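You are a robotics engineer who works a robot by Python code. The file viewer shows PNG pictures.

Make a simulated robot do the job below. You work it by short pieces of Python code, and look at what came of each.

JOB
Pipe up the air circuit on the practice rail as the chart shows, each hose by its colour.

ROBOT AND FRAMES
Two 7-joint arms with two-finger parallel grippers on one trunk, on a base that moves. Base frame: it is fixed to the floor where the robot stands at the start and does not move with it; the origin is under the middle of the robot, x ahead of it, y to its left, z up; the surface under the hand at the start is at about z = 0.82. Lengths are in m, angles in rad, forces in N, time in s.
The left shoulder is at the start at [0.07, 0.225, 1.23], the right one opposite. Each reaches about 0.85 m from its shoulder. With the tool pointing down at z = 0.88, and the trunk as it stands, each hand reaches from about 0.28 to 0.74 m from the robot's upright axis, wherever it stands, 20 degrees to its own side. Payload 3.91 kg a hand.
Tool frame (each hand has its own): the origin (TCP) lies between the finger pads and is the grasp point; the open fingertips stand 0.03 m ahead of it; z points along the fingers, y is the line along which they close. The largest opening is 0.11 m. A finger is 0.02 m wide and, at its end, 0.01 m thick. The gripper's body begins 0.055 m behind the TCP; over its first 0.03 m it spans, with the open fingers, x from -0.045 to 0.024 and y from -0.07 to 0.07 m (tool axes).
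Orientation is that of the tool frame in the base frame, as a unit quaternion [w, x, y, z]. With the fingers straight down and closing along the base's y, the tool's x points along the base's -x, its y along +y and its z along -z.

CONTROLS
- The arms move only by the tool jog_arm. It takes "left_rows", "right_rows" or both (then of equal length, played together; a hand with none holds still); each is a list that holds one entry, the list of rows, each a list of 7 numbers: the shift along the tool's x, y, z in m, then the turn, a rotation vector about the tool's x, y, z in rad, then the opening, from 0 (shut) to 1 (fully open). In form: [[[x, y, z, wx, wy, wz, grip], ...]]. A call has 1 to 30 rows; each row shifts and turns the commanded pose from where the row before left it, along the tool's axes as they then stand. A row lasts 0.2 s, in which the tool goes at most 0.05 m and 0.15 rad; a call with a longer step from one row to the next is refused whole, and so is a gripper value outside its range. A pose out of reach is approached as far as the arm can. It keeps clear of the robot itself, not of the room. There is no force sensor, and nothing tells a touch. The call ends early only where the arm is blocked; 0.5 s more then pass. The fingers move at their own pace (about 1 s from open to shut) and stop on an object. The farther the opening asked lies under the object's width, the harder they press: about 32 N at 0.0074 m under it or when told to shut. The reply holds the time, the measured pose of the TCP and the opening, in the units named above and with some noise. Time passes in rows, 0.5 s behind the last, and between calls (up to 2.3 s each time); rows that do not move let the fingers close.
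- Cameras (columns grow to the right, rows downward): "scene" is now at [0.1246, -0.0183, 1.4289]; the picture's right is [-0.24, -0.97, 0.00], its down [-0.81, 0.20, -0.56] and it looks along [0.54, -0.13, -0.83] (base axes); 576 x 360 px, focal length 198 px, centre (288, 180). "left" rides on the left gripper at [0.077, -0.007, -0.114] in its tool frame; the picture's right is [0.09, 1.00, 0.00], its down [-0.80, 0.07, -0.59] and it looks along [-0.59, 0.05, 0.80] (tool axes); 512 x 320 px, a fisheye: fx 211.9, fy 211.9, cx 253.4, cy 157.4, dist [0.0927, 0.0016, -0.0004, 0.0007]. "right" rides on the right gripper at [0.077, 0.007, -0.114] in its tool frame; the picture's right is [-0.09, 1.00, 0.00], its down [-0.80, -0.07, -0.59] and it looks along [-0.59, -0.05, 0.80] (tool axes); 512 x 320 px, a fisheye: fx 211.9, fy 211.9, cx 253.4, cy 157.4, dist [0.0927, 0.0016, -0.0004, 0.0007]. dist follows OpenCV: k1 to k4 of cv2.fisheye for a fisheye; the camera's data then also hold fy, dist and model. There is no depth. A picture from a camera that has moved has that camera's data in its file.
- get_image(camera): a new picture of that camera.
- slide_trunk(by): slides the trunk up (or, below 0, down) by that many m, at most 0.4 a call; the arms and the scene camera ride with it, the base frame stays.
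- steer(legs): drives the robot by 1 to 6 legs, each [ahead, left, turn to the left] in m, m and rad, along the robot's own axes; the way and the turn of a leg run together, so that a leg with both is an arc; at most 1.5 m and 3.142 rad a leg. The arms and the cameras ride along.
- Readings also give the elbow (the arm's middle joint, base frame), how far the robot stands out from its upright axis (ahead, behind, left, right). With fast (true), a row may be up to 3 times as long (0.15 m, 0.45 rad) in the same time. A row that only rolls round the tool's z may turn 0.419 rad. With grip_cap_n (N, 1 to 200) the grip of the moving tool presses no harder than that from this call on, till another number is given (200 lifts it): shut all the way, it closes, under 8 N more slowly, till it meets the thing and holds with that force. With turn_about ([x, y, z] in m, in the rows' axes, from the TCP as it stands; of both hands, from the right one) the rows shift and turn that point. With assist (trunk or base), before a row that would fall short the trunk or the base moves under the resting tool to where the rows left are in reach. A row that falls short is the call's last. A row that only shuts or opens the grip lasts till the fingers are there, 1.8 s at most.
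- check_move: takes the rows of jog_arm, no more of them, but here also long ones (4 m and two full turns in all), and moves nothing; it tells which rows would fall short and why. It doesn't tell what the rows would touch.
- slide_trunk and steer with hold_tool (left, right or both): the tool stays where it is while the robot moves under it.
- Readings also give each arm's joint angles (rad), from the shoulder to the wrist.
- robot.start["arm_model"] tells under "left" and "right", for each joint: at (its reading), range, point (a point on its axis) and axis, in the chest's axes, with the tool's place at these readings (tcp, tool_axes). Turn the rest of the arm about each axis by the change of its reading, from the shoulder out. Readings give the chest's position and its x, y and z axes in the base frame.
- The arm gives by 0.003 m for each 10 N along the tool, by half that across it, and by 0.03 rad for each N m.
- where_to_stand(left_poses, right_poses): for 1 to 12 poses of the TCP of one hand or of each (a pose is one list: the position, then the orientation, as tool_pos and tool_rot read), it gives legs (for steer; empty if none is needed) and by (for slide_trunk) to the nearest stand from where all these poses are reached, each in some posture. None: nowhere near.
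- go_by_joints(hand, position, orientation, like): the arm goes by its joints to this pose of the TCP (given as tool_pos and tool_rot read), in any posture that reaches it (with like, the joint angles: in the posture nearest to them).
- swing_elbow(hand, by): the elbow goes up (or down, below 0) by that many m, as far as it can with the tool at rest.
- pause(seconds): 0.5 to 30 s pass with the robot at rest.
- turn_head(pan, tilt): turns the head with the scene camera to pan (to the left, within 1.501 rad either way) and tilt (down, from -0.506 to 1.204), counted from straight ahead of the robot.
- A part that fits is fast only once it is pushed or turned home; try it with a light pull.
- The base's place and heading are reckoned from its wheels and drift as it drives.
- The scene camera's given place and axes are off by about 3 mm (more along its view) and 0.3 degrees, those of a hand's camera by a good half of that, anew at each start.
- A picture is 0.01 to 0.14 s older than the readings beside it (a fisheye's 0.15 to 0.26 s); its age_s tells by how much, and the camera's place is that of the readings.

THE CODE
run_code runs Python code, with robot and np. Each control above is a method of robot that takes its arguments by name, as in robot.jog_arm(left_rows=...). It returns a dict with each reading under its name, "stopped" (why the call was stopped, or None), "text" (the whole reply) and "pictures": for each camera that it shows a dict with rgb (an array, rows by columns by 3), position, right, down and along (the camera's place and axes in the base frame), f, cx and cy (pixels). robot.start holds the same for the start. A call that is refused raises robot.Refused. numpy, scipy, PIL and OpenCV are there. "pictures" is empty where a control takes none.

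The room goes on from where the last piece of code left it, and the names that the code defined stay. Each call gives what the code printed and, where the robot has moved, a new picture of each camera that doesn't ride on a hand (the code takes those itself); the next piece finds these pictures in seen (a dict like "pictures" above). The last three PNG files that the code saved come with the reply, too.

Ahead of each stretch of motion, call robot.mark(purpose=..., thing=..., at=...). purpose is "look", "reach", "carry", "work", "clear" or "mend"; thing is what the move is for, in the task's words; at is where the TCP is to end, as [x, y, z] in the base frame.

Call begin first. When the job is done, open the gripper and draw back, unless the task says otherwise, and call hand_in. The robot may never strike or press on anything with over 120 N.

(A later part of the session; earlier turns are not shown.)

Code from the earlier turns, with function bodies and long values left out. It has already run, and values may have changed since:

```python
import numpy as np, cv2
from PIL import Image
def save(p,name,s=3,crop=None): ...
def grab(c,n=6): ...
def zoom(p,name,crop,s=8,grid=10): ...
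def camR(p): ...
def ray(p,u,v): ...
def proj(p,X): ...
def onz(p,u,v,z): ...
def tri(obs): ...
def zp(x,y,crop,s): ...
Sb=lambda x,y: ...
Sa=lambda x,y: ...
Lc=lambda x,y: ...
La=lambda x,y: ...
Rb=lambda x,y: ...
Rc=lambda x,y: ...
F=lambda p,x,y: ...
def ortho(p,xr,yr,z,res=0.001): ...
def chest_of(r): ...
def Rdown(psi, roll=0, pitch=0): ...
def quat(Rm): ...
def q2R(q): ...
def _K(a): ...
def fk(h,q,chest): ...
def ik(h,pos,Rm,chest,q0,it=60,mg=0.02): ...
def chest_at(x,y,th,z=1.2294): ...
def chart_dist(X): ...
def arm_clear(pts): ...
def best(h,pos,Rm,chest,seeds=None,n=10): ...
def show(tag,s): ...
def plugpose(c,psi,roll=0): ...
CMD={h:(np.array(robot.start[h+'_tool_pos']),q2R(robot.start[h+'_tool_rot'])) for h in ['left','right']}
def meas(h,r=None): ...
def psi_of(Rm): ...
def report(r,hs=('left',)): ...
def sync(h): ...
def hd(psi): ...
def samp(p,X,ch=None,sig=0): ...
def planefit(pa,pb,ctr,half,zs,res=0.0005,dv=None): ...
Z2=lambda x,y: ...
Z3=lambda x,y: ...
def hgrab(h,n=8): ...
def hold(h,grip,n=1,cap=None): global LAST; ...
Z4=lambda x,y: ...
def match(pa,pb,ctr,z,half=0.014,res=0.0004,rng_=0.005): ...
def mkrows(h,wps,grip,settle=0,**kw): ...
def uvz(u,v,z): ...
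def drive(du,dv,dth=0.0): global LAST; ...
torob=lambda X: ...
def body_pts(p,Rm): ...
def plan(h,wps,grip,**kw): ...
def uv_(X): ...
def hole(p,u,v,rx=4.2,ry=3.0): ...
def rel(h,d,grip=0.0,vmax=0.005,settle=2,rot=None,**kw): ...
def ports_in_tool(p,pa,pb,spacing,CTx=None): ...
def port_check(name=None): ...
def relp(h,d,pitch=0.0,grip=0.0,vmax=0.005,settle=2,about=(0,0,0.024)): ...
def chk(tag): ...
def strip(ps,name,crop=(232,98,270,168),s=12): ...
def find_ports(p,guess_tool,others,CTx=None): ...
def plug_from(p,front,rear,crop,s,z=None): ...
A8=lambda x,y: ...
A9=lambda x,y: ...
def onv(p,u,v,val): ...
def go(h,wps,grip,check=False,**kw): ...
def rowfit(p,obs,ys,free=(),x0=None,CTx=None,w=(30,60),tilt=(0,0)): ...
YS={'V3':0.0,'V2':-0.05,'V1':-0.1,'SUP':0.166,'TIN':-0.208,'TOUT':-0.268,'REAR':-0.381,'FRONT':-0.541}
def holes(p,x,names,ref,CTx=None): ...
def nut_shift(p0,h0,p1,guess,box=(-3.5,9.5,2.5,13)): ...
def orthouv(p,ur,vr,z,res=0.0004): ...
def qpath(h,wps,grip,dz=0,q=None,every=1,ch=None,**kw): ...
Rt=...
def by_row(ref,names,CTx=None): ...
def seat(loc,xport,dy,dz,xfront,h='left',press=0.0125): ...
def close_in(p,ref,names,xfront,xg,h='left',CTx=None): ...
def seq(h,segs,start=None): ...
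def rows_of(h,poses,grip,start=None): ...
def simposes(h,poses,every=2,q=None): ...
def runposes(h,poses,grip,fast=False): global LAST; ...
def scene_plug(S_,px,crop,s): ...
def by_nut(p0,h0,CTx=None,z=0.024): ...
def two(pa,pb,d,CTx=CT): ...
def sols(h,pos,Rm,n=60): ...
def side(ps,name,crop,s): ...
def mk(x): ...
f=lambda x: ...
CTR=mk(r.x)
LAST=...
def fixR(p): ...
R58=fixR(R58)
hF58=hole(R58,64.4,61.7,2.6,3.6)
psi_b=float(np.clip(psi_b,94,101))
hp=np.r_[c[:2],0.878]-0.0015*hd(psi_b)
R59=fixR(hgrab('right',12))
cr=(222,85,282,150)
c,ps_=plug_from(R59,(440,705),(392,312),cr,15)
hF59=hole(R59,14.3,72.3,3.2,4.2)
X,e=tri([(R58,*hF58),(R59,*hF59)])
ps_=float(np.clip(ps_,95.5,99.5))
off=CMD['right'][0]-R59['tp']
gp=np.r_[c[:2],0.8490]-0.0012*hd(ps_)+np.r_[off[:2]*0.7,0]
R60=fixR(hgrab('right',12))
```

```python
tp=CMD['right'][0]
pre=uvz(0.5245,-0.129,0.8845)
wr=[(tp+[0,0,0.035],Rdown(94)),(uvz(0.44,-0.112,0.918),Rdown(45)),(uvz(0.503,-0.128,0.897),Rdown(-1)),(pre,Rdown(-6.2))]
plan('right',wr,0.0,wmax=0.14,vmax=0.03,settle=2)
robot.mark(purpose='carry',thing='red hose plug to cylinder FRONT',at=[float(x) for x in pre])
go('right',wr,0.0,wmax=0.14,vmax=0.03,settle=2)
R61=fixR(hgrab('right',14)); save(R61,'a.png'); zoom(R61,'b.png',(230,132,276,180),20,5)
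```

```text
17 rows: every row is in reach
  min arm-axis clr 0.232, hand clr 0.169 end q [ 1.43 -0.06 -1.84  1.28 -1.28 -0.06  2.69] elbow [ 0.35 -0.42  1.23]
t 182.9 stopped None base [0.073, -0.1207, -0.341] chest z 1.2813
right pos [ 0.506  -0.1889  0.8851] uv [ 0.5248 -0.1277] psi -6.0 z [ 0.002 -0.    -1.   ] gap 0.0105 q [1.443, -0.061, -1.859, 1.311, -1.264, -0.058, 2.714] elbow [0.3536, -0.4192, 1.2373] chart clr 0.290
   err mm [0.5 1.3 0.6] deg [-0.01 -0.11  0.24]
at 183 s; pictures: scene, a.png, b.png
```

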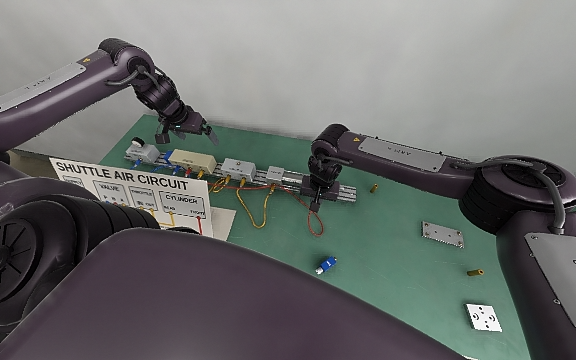

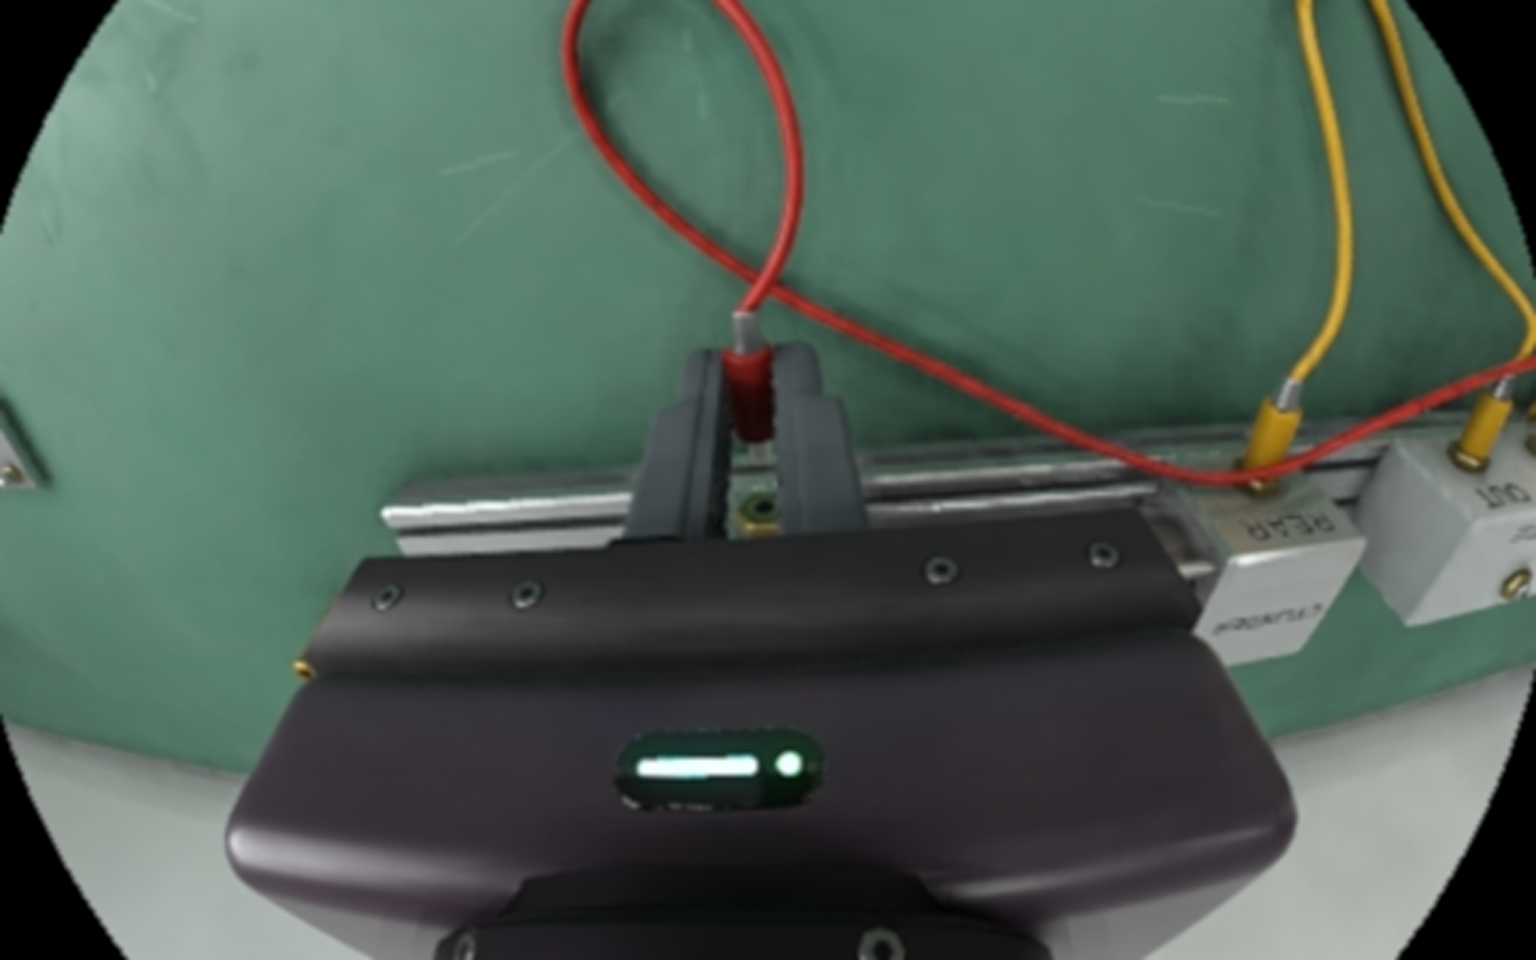

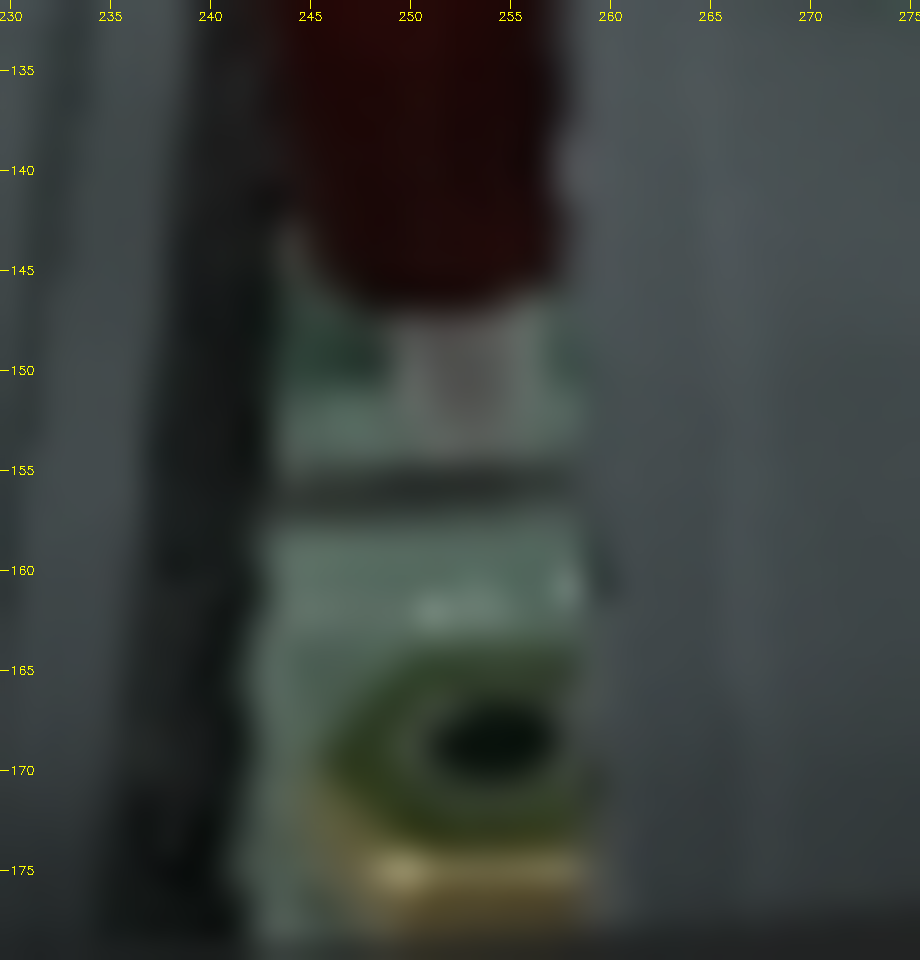

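```python
hF=hole(R61,254.3,168.6,4.0,2.8); print(hF)
for z in (0.023,0.0248,0.027): print(onz(CTR,*hF,z))
X,e=tri([(R58,*hF58),(R59,*hF59),(R61,*hF)]); print(uv_(X),e,R61['tR'].T@(X-R61['tp']))
print('front',onz(CTR,251.5,147.0,0.018),'tip',onz(CTR,252.7,153.8,0.0215), 'tipmid',onz(CTR,252.6,150,0.024))
print(YS['FRONT']-YS['REAR'],YS['TOUT']-YS['FRONT'])
zoom(R61,'a.png',(395,115,510,175),12,5)
```

```text
(np.float64(254.33609991992475), np.float64(168.62075403102386))
[-0.0375 -0.0005  0.023 ]
[-0.0389 -0.0006  0.0248]
[-0.0407 -0.0008  0.027 ]
[ 0.5681 -0.1281  0.8545] [[-0.9, -0.3], [0.3, 0.3], [-0.1, -0.4]] [-0.0433 -0.001   0.0307]
front [-0.0119 -0.0004  0.018 ] tip [-0.0208 -0.0003  0.0215] tipmid [-0.0189 -0.0002  0.024 ]
-0.16180000000000005 0.2768343602121921
at 183 s; pictures: a.png
```

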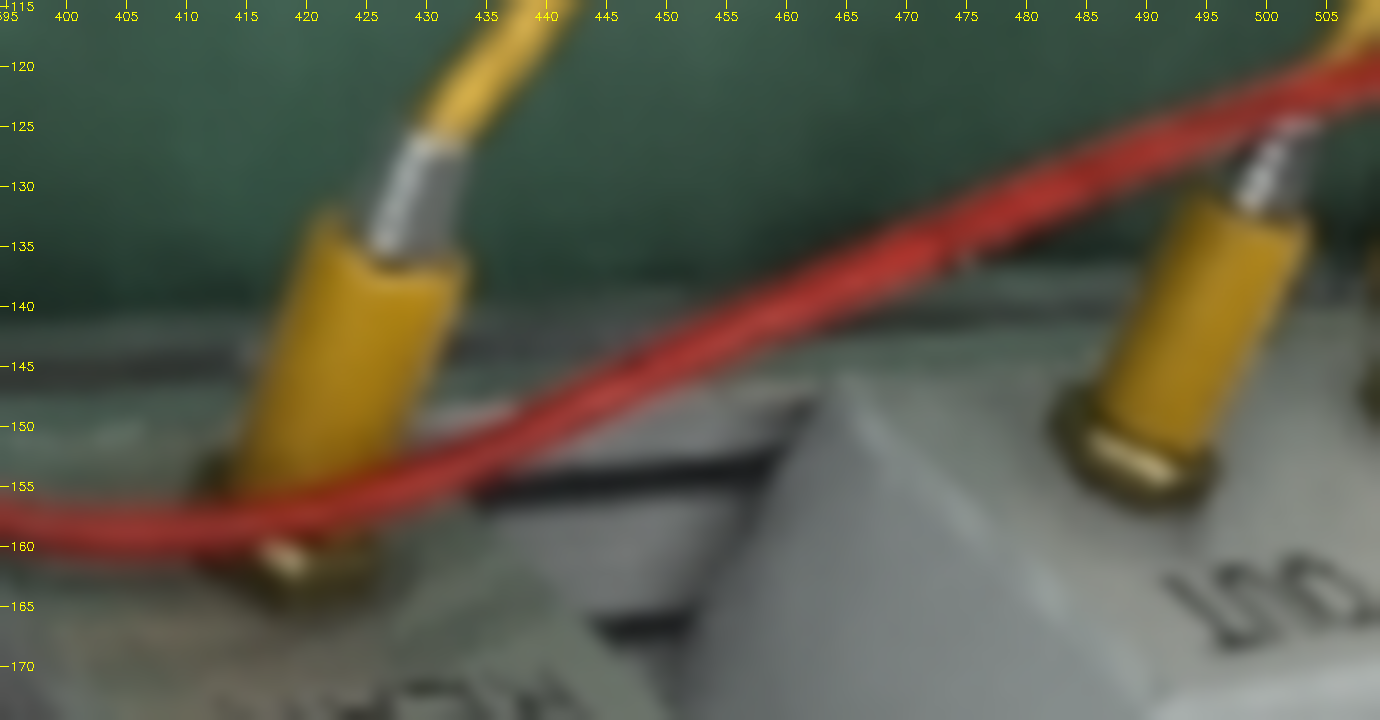

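```python
print(two(hF,(419.2,155.8),0.1618,CTR)); print(two(hF,(490.3,150.0),0.2768,CTR))
print(two(hF,(419.2,155.8),0.160,CTR)); print(two(hF,(490.3,150.0),0.275,CTR))
print({k:round(v,4) for k,v in YS.items()})
# the same triangulation on the plug lying on the mat (top of the sleeve is at 0.832)
for a,b in (((352,797),(440,705)),((305,388),(392,312))):
    X,e=tri([(R58,*zp(*a,(235,70,270,120),20)),(R59,*zp(*b,(222,85,282,150),15))]); print(uv_(X),e)
S=grab('scene',8); zoom(S,'a.png',(295,165,345,215),16,5)
```

```text
(array([-0.0396, -0.0007,  0.0256]), array([-0.041 ,  0.1611,  0.0256]))
(array([-0.0391, -0.0006,  0.025 ]), array([-0.0427,  0.2761,  0.025 ]))
(array([-0.0383, -0.0006,  0.024 ]), array([-0.0397,  0.1594,  0.024 ]))
(array([-0.0383, -0.0006,  0.024 ]), array([-0.0419,  0.2744,  0.024 ]))
{'V3': 0.0, 'V2': -0.05, 'V1': -0.1, 'SUP': 0.1648, 'TIN': -0.2085, 'TOUT': np.float64(-0.268), 'REAR': np.float64(-0.383), 'FRONT': np.float64(-0.5448)}
[ 0.3543 -0.0769  0.8261] [[0.1, 0.0], [-0.1, -0.0]]
[ 0.3604 -0.0998  0.8216] [[-0.1, -0.0], [0.0, 0.0]]
at 183 s; pictures: a.png
```

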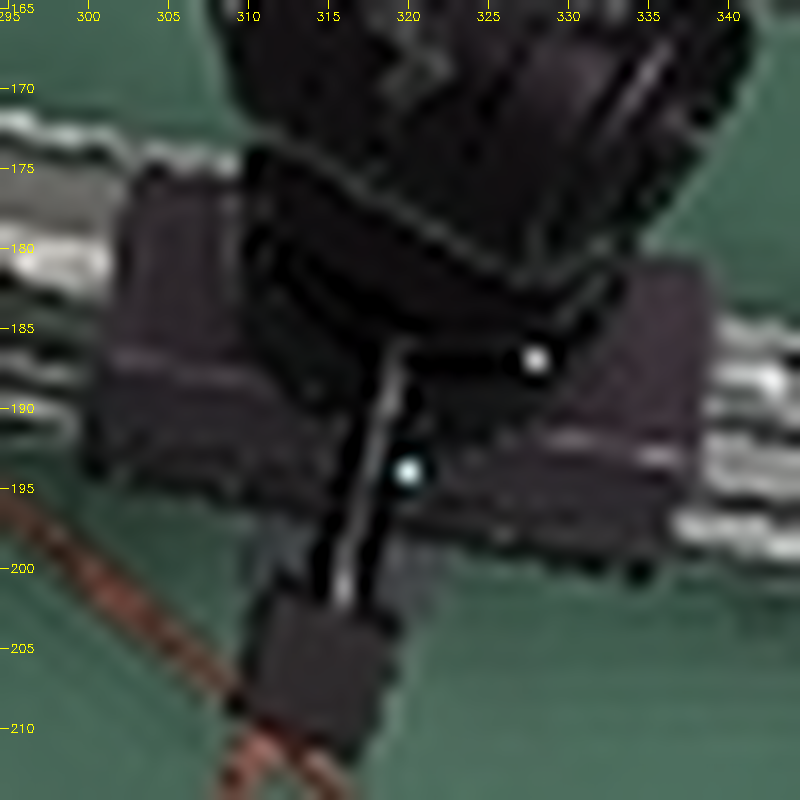

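```python
xfront=-0.0119
robot.mark(purpose='work',thing='red hose plug into cylinder FRONT',at=[float(x) for x in uvz(0.552,-0.128,0.884)])
rel('right',[-0.0134,-0.0003,0.0008],vmax=0.005)
R62=fixR(hgrab('right',14)); zoom(R62,'b.png',(230,132,276,180),20,5); zoom(R62,'a.png',(395,105,510,165),12,5)
print(proj(CTR,[-0.0256,-0.0003,0.024]))
```

```text
t 184.0 stopped None base [0.073, -0.1207, -0.341] chest z 1.2813
right pos [ 0.519  -0.1911  0.8845] uv [ 0.538  -0.1283] psi -6.0 z [ 0.002 -0.    -1.   ] gap 0.0105 q [1.443, -0.082, -1.864, 1.246, -1.26, -0.038, 2.674] elbow [0.3512, -0.4143, 1.237] chart clr 0.296
   err mm [0.2 0.8 0.8] deg [-0.01 -0.11  0.24]
[253.2943 156.7368]
at 184 s; pictures: scene, b.png, a.png
```

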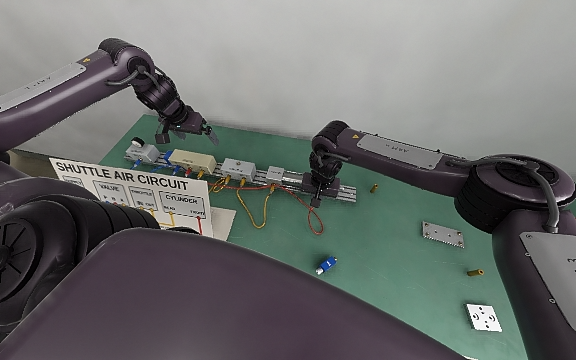

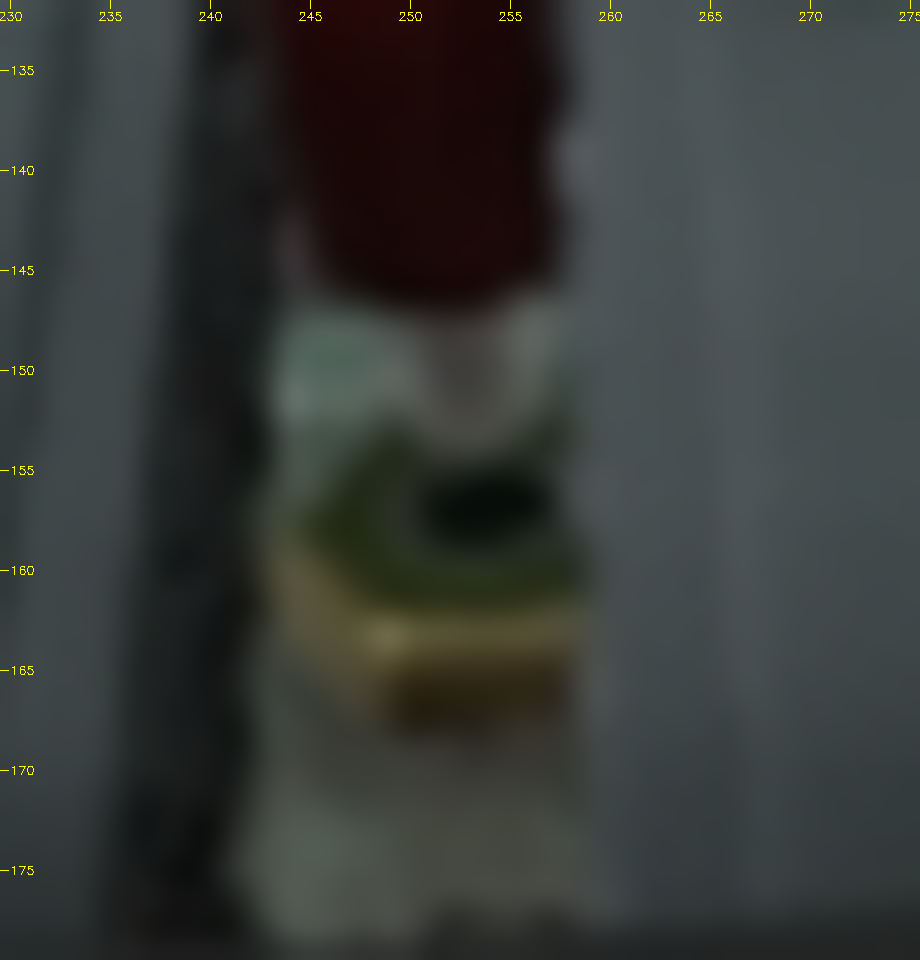

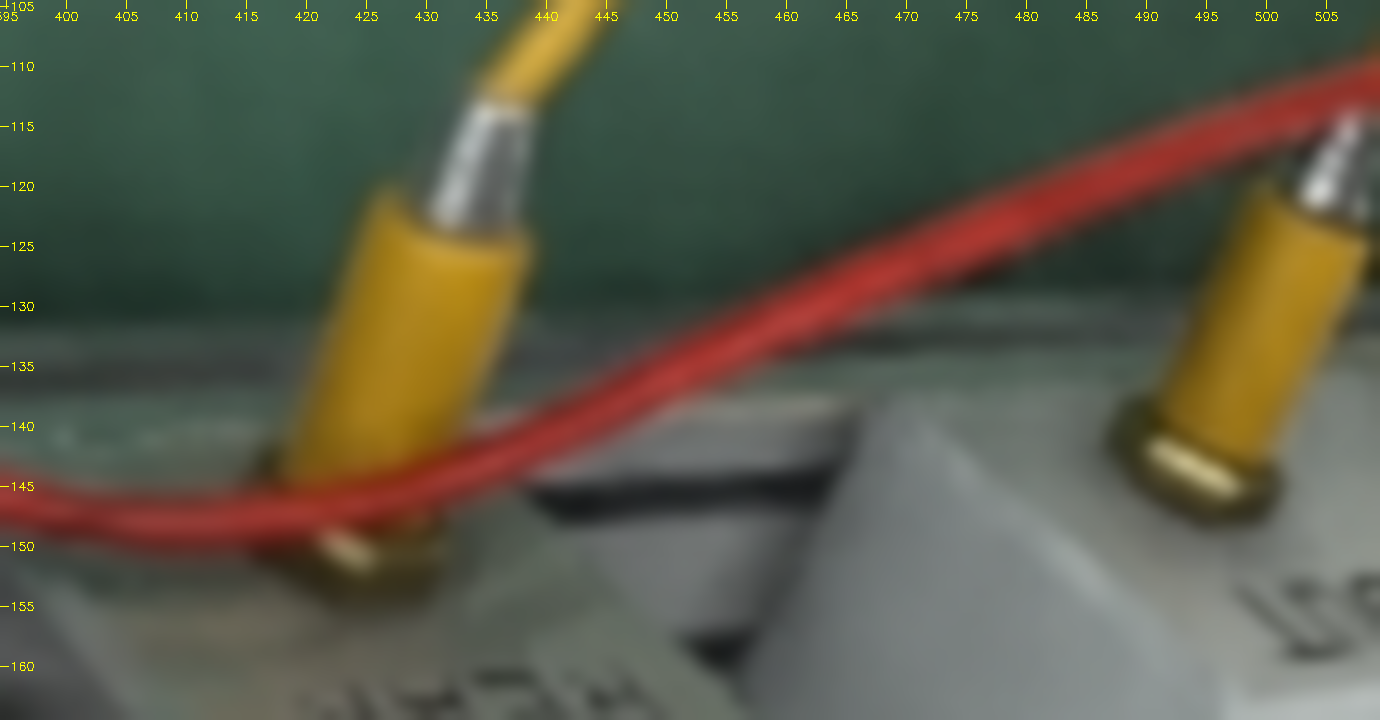

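```python
hF2=hole(R62,253.6,156.7,4.2,2.6); xp=onz(CTR,*hF2,0.0241); print(hF2,xp)
def locR(p,xg):
    h1,s=nut_shift(R62,hF2,p,proj(CTR,[xg,-0.0003,0.024]),box=(-7,3.5,5.0,13)); x=onz(CTR,*h1,0.024); print('    nut',np.round(h1,1),'%.2f'%s,x); return x
ok,pics=seat(locR,xp[0],float(np.clip(xp[1]+0.0003,-0.0006,0.0006)),0.0,xfront,h='right')
print(ok)
```

```text
(np.float64(253.76617774970165), np.float64(156.88193771429889)) [-0.0259  0.0001  0.0241]
t 185.2 stopped None base [0.0729, -0.1208, -0.341] chest z 1.2813
right pos [ 0.5265 -0.1911  0.8837] uv [ 0.5454 -0.1274] psi -6.2 z [-0.006 -0.002 -1.   ] gap 0.0105 q [1.44, -0.11, -1.869, 1.176, -1.262, -0.012, 2.635] elbow [0.3544, -0.4036, 1.2381] chart clr 0.299
   err mm [-4.3  1.8  0. ] deg [-0.1   0.35  0.01]
    nut [252.4 149.6] 0.94 [-0.0185 -0.0004  0.024 ]
ENTER depth 2.9 mm
t 186.0 stopped None base [0.0727, -0.1207, -0.341] chest z 1.2807
right pos [ 0.5321 -0.1918  0.8829] uv [ 0.5511 -0.1274] psi -6.2 z [-0.01   0.001 -1.   ] gap 0.0105 q [1.456, -0.138, -1.897, 1.126, -1.246, 0.037, 2.62] elbow [0.3547, -0.3961, 1.2398] chart clr 0.301
   err mm [-12.6   2.6  -0.8] deg [0.16 1.76 0.01]
    nut [250.9 143.5] 0.63 [-0.0126 -0.001   0.024 ]
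PRESS gap 0.7 mm
t 186.7 stopped None base [0.0723, -0.1186, -0.342] chest z 1.2807
right pos [ 0.5319 -0.1918  0.8828] uv [ 0.5509 -0.1275] psi -6.1 z [-0.002  0.002 -1.   ] gap 0.0105 q [1.457, -0.113, -1.887, 1.175, -1.246, 0.01, 2.641] elbow [0.3554, -0.405, 1.241] chart clr 0.301
   err mm [ 1.1  1.1 -0.6] deg [0.12 0.11 0.13]
    nut [250.9 143.6] 0.65 [-0.0127 -0.001   0.024 ]
PULL gap 0.8 mm
True
at 187 s; pictures: scene, a.png
```

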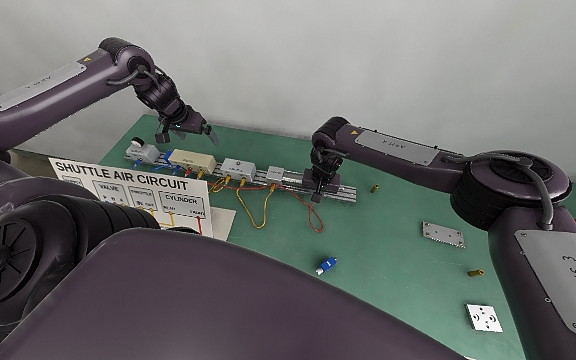

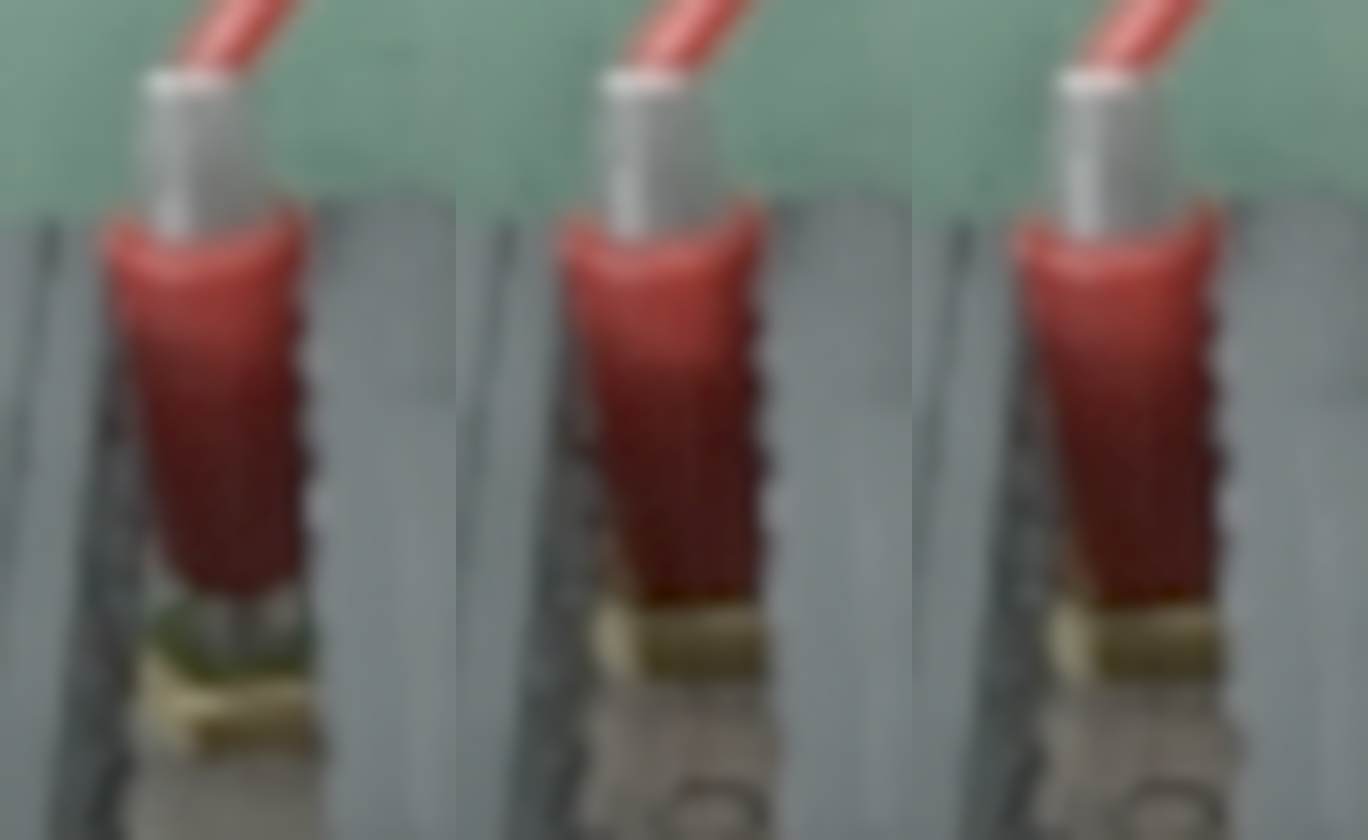

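```python
wr=[(CMD['right'][0]+[0,0,0.036],CMD['right'][1]),(uvz(0.548,-0.145,0.965),Rt(-3,-5)),(uvz(0.54,-0.18,1.02),Rt(2,-10))]
qpath('right',wr,0.027,vmax=0.035)
rows,poses=mkrows('right',wr,0.027,vmax=0.035)
for i,r_ in enumerate(rows):
    if i>=2: r_[6]=min(1.0,0.027/0.11+(i-1)*0.2)
t=robot.check_move(right_rows=[rows])['text']; print(len(rows),t)
if 'every row is in reach' in t:
    robot.mark(purpose='clear',thing='red hose plug in cylinder FRONT',at=[float(x) for x in wr[-1][0]])
    hold('right',0.027)
    p=hgrab('right',10); strip([pics[-1],p],'a.png')
    if LAST['right_finger_gap']>0.02:
        LAST=robot.jog_arm(right_rows=[rows]); CMD['right']=poses[-1]; report(LAST,('right','left'))
        R63=fixR(hgrab('right',14)); save(R63,'b.png')
        L63=hgrab('left',14); save(L63,'c.png')
```

```text
[ 0.55  -0.129  0.898] -6 [ 1.48 -0.1  -1.87  1.2  -1.27  0.02  2.65] True 0.304 0.233
    [ 0.55  -0.132  0.928] -6 [ 1.53 -0.07 -1.83  1.27 -1.3   0.03  2.67] True 0.305 0.227
    [ 0.548 -0.142  0.956] -4 [ 1.59  0.   -1.8   1.4  -1.32 -0.01  2.69] True 0.311 0.229
    [ 0.545 -0.156  0.982] -1 [ 1.64  0.07 -1.77  1.51 -1.34 -0.03  2.69] True 0.322 0.238
    [ 0.542 -0.172  1.007] 1 [ 1.69  0.15 -1.75  1.62 -1.36 -0.03  2.68] True 0.337 0.253
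    [ 0.54 -0.18  1.02] 2 [ 1.72  0.18 -1.73  1.66 -1.36 -0.04  2.67] True 0.346 0.261
6 every row is in reach
t 187.5 stopped None base [0.0741, -0.1211, -0.347] chest z 1.2805
right pos [ 0.5297 -0.1931  0.8826] uv [ 0.5488 -0.129 ] psi -6.1 z [-0.002  0.002 -1.   ] gap 0.0268 q [1.456, -0.11, -1.885, 1.182, -1.246, 0.007, 2.644] elbow [0.3543, -0.4035, 1.2404] chart clr 0.301
t 189.3 stopped None base [0.0741, -0.121, -0.347] chest z 1.2776
right pos [ 0.5154 -0.2415  1.0198] uv [ 0.5404 -0.1788] psi 2.2 z [ 0.166 -0.019 -0.986] gap 0.1098 q [1.847, 0.148, -1.861, 1.698, -1.246, 0.073, 2.742] elbow [0.3253, -0.4761, 1.3523] chart clr 0.342
left pos [0.631  0.2173 1.0136] uv [0.6008 0.2905] psi -6.1 z [ 0.239 -0.027 -0.971] gap 0.11 q [1.883, 1.67, -1.871, 1.831, -1.36, -0.12, 1.958] elbow [0.3069, 0.3552, 1.2682] chart clr 0.175
at 189 s; pictures: scene, a.png, b.png, c.png
```

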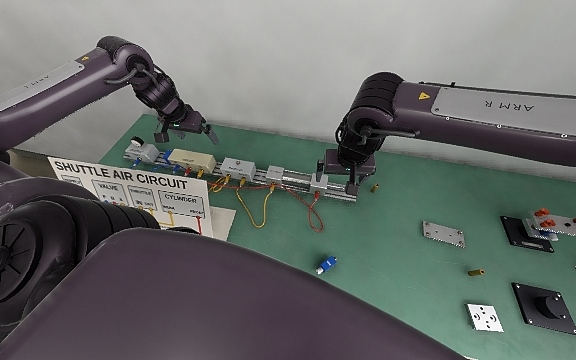

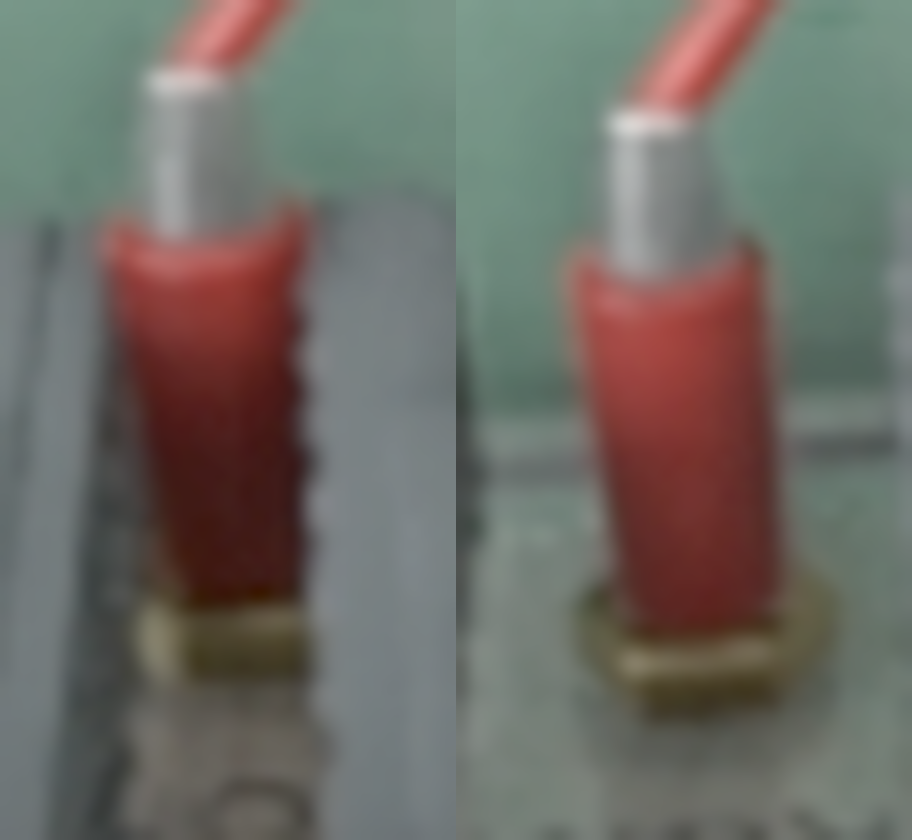

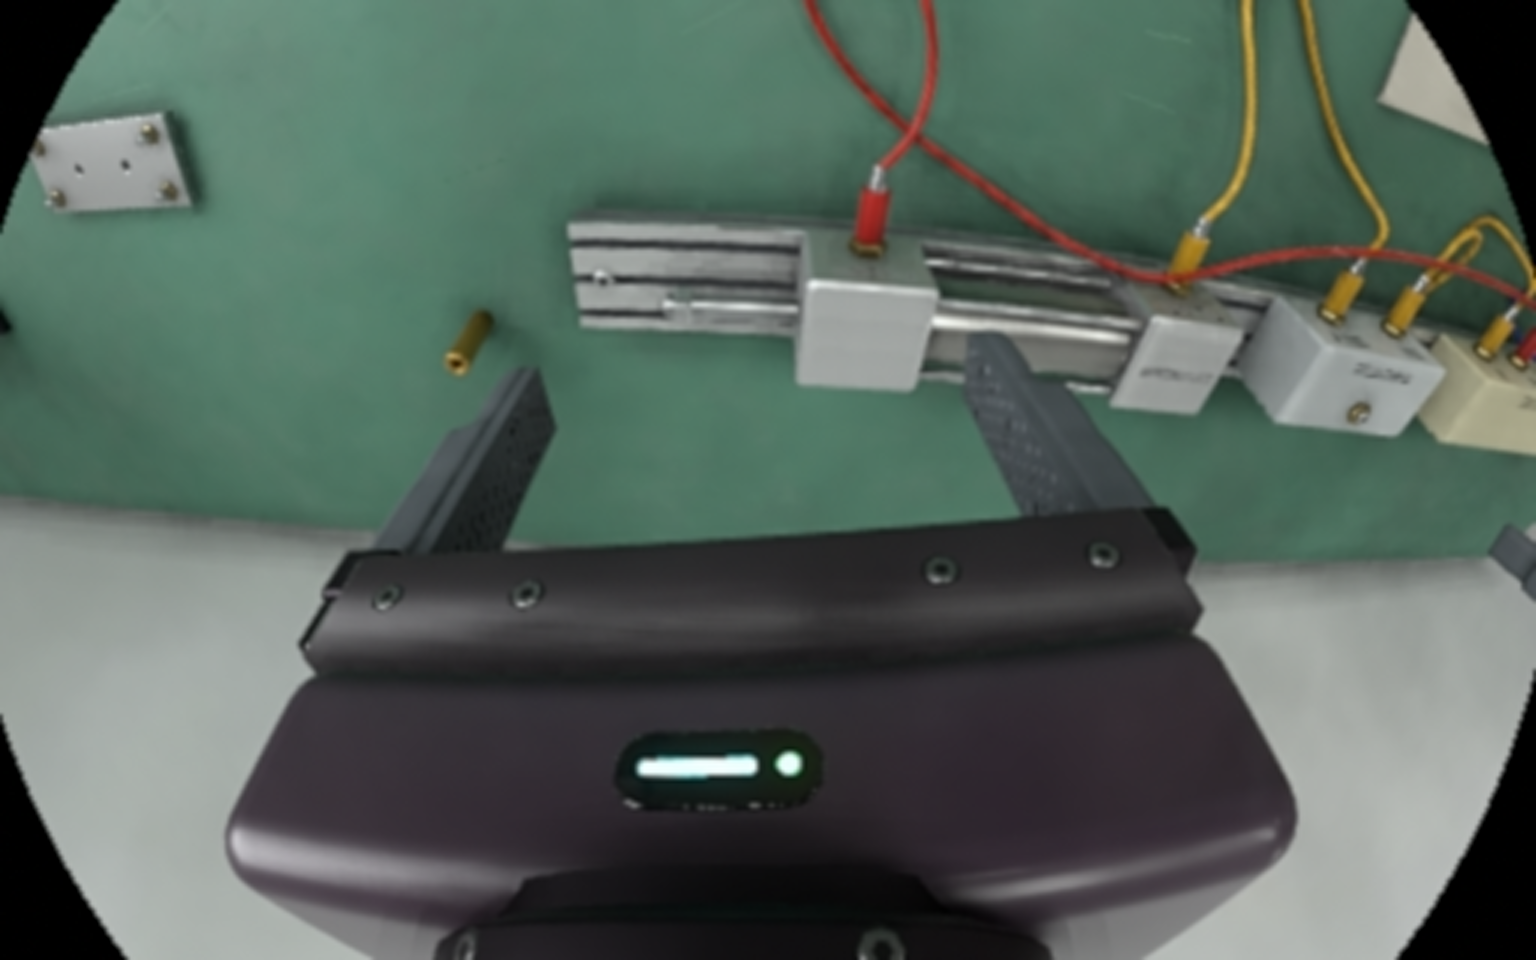

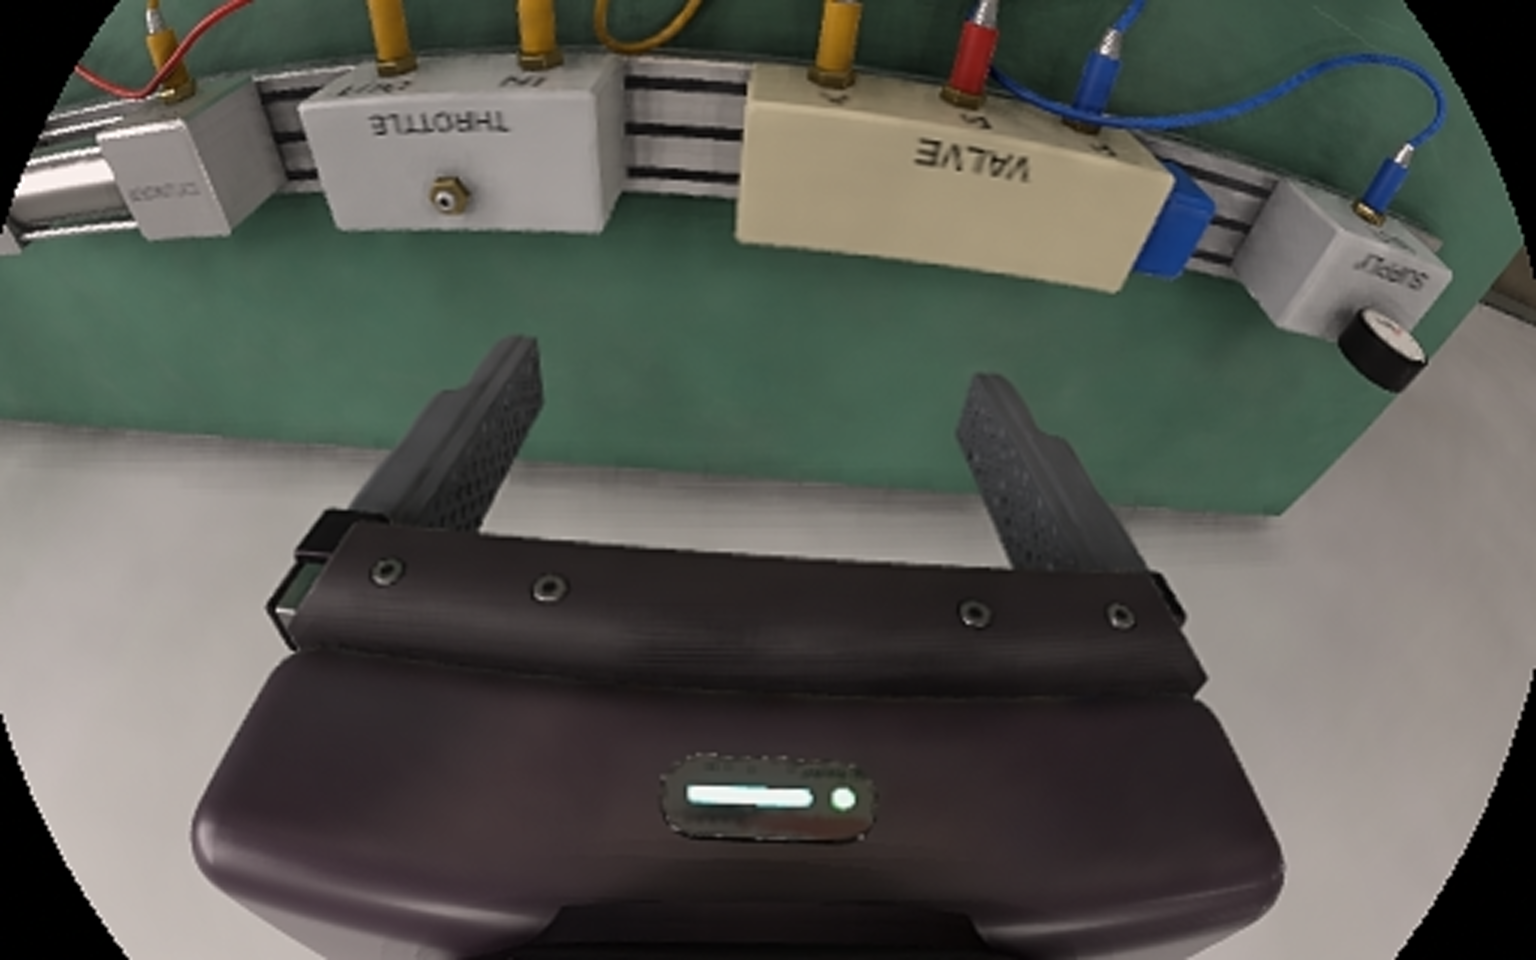

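```python
def tile(p,c,r,w=22,h=24,s=8):
    im=cv2.copyMakeBorder(p['rgb'],40,40,40,40,cv2.BORDER_CONSTANT)[r+40-h:r+40+h,c+40-w:c+40+w]
    return cv2.resize(np.clip(255*(im/255.)**0.7,0,255).astype(np.uint8),None,fx=s,fy=s,interpolation=cv2.INTER_LANCZOS4)
t1=[tile(L63,460,62),tile(L63,364,30),tile(L63,323,22),tile(L63,278,18)]
t2=[tile(R63,468,102),tile(R63,447,98),tile(R63,396,86),tile(R63,290,73)]
Image.fromarray(np.concatenate([np.concatenate(t1,1),np.concatenate(t2,1)],0)).save('a.png')
S=grab('scene',12); zoom(S,'b.png',(40,125,400,290),4,0)
Image.fromarray(cv2.resize(np.concatenate([robot.start['pictures']['scene']['rgb'],S['rgb']],0),None,fx=2,fy=2,interpolation=cv2.INTER_LANCZOS4)).save('c.png')
```

```text
at 189 s; pictures: a.png, b.png, c.png
```

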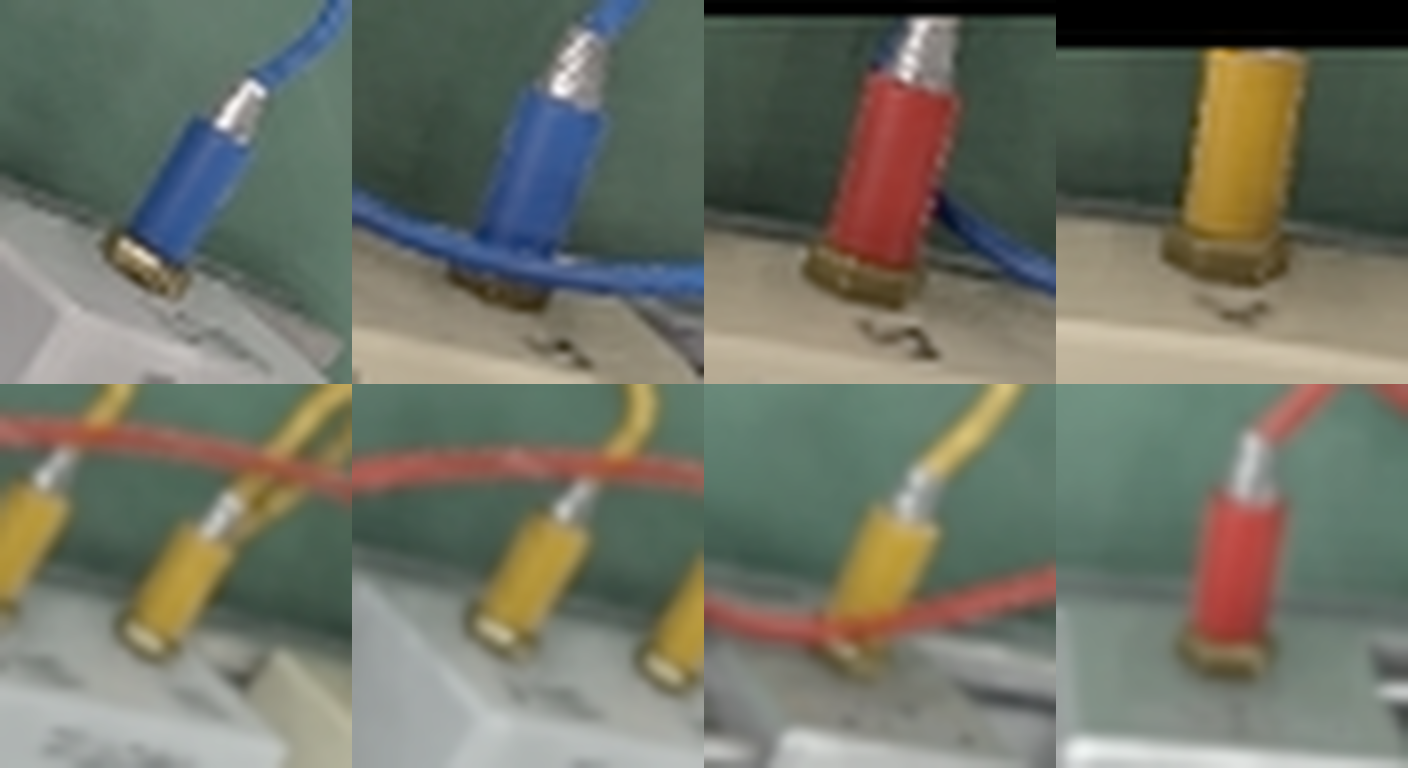

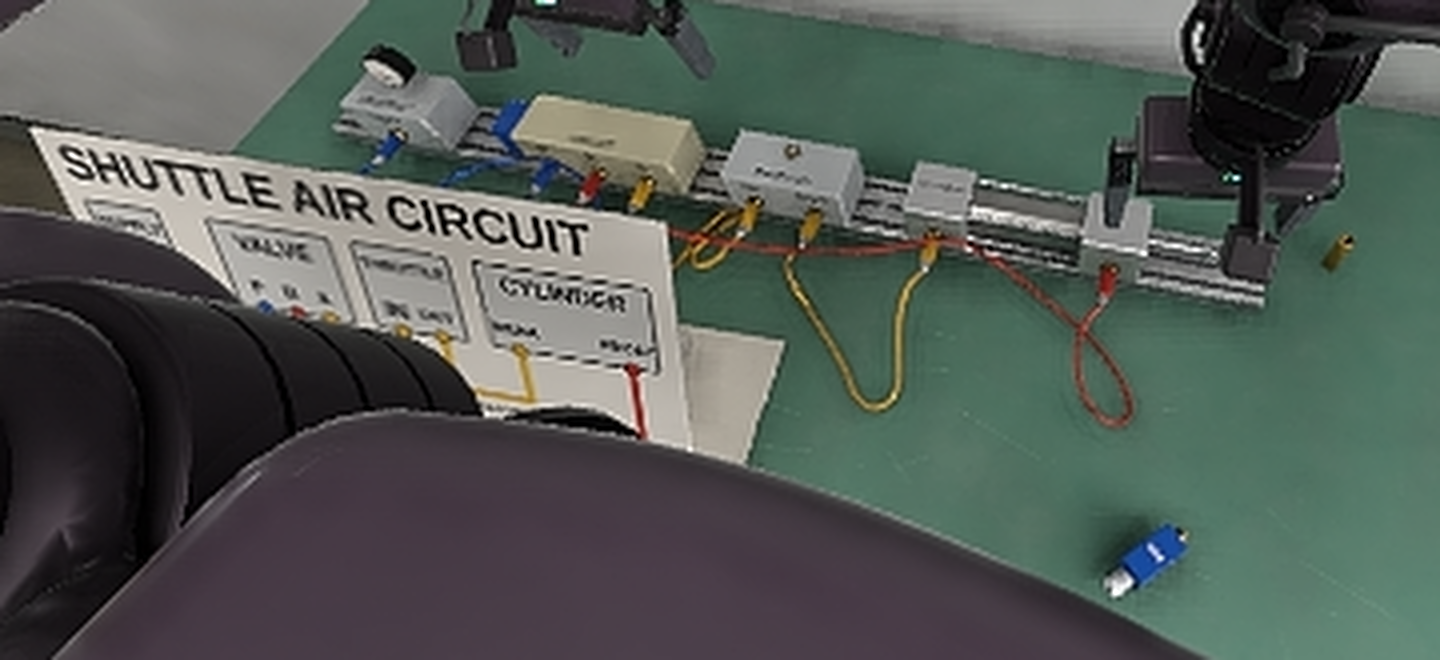

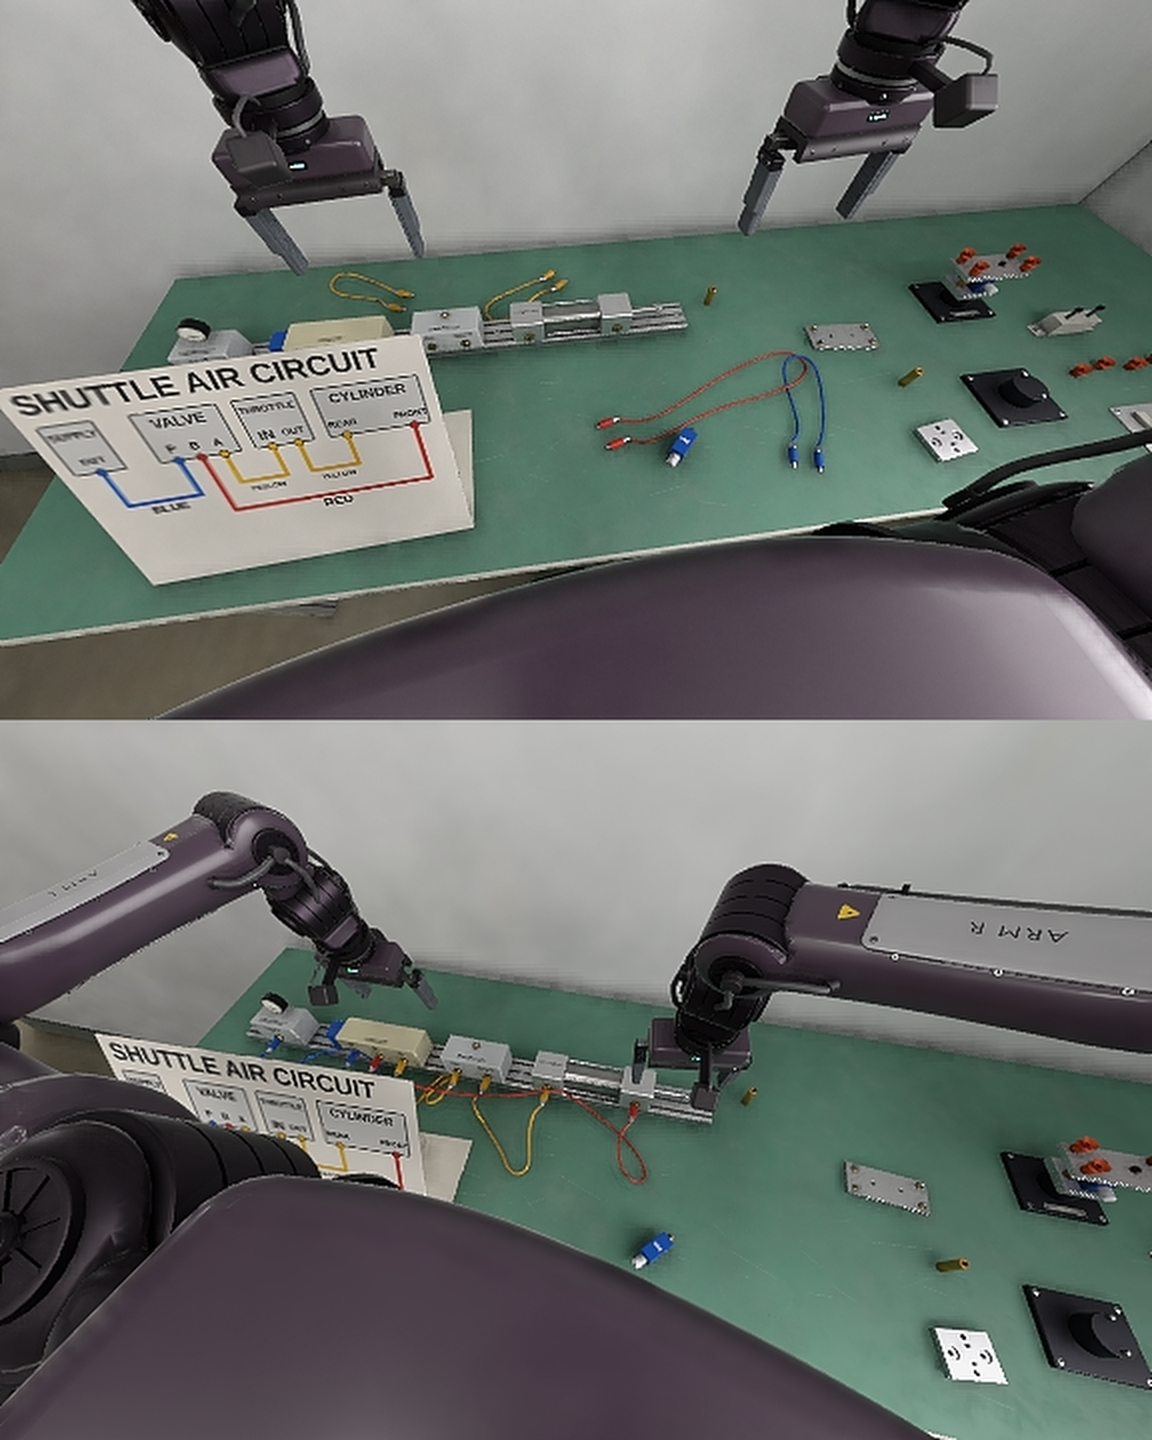

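Request:
hand_in()

```text
Handed in.
```

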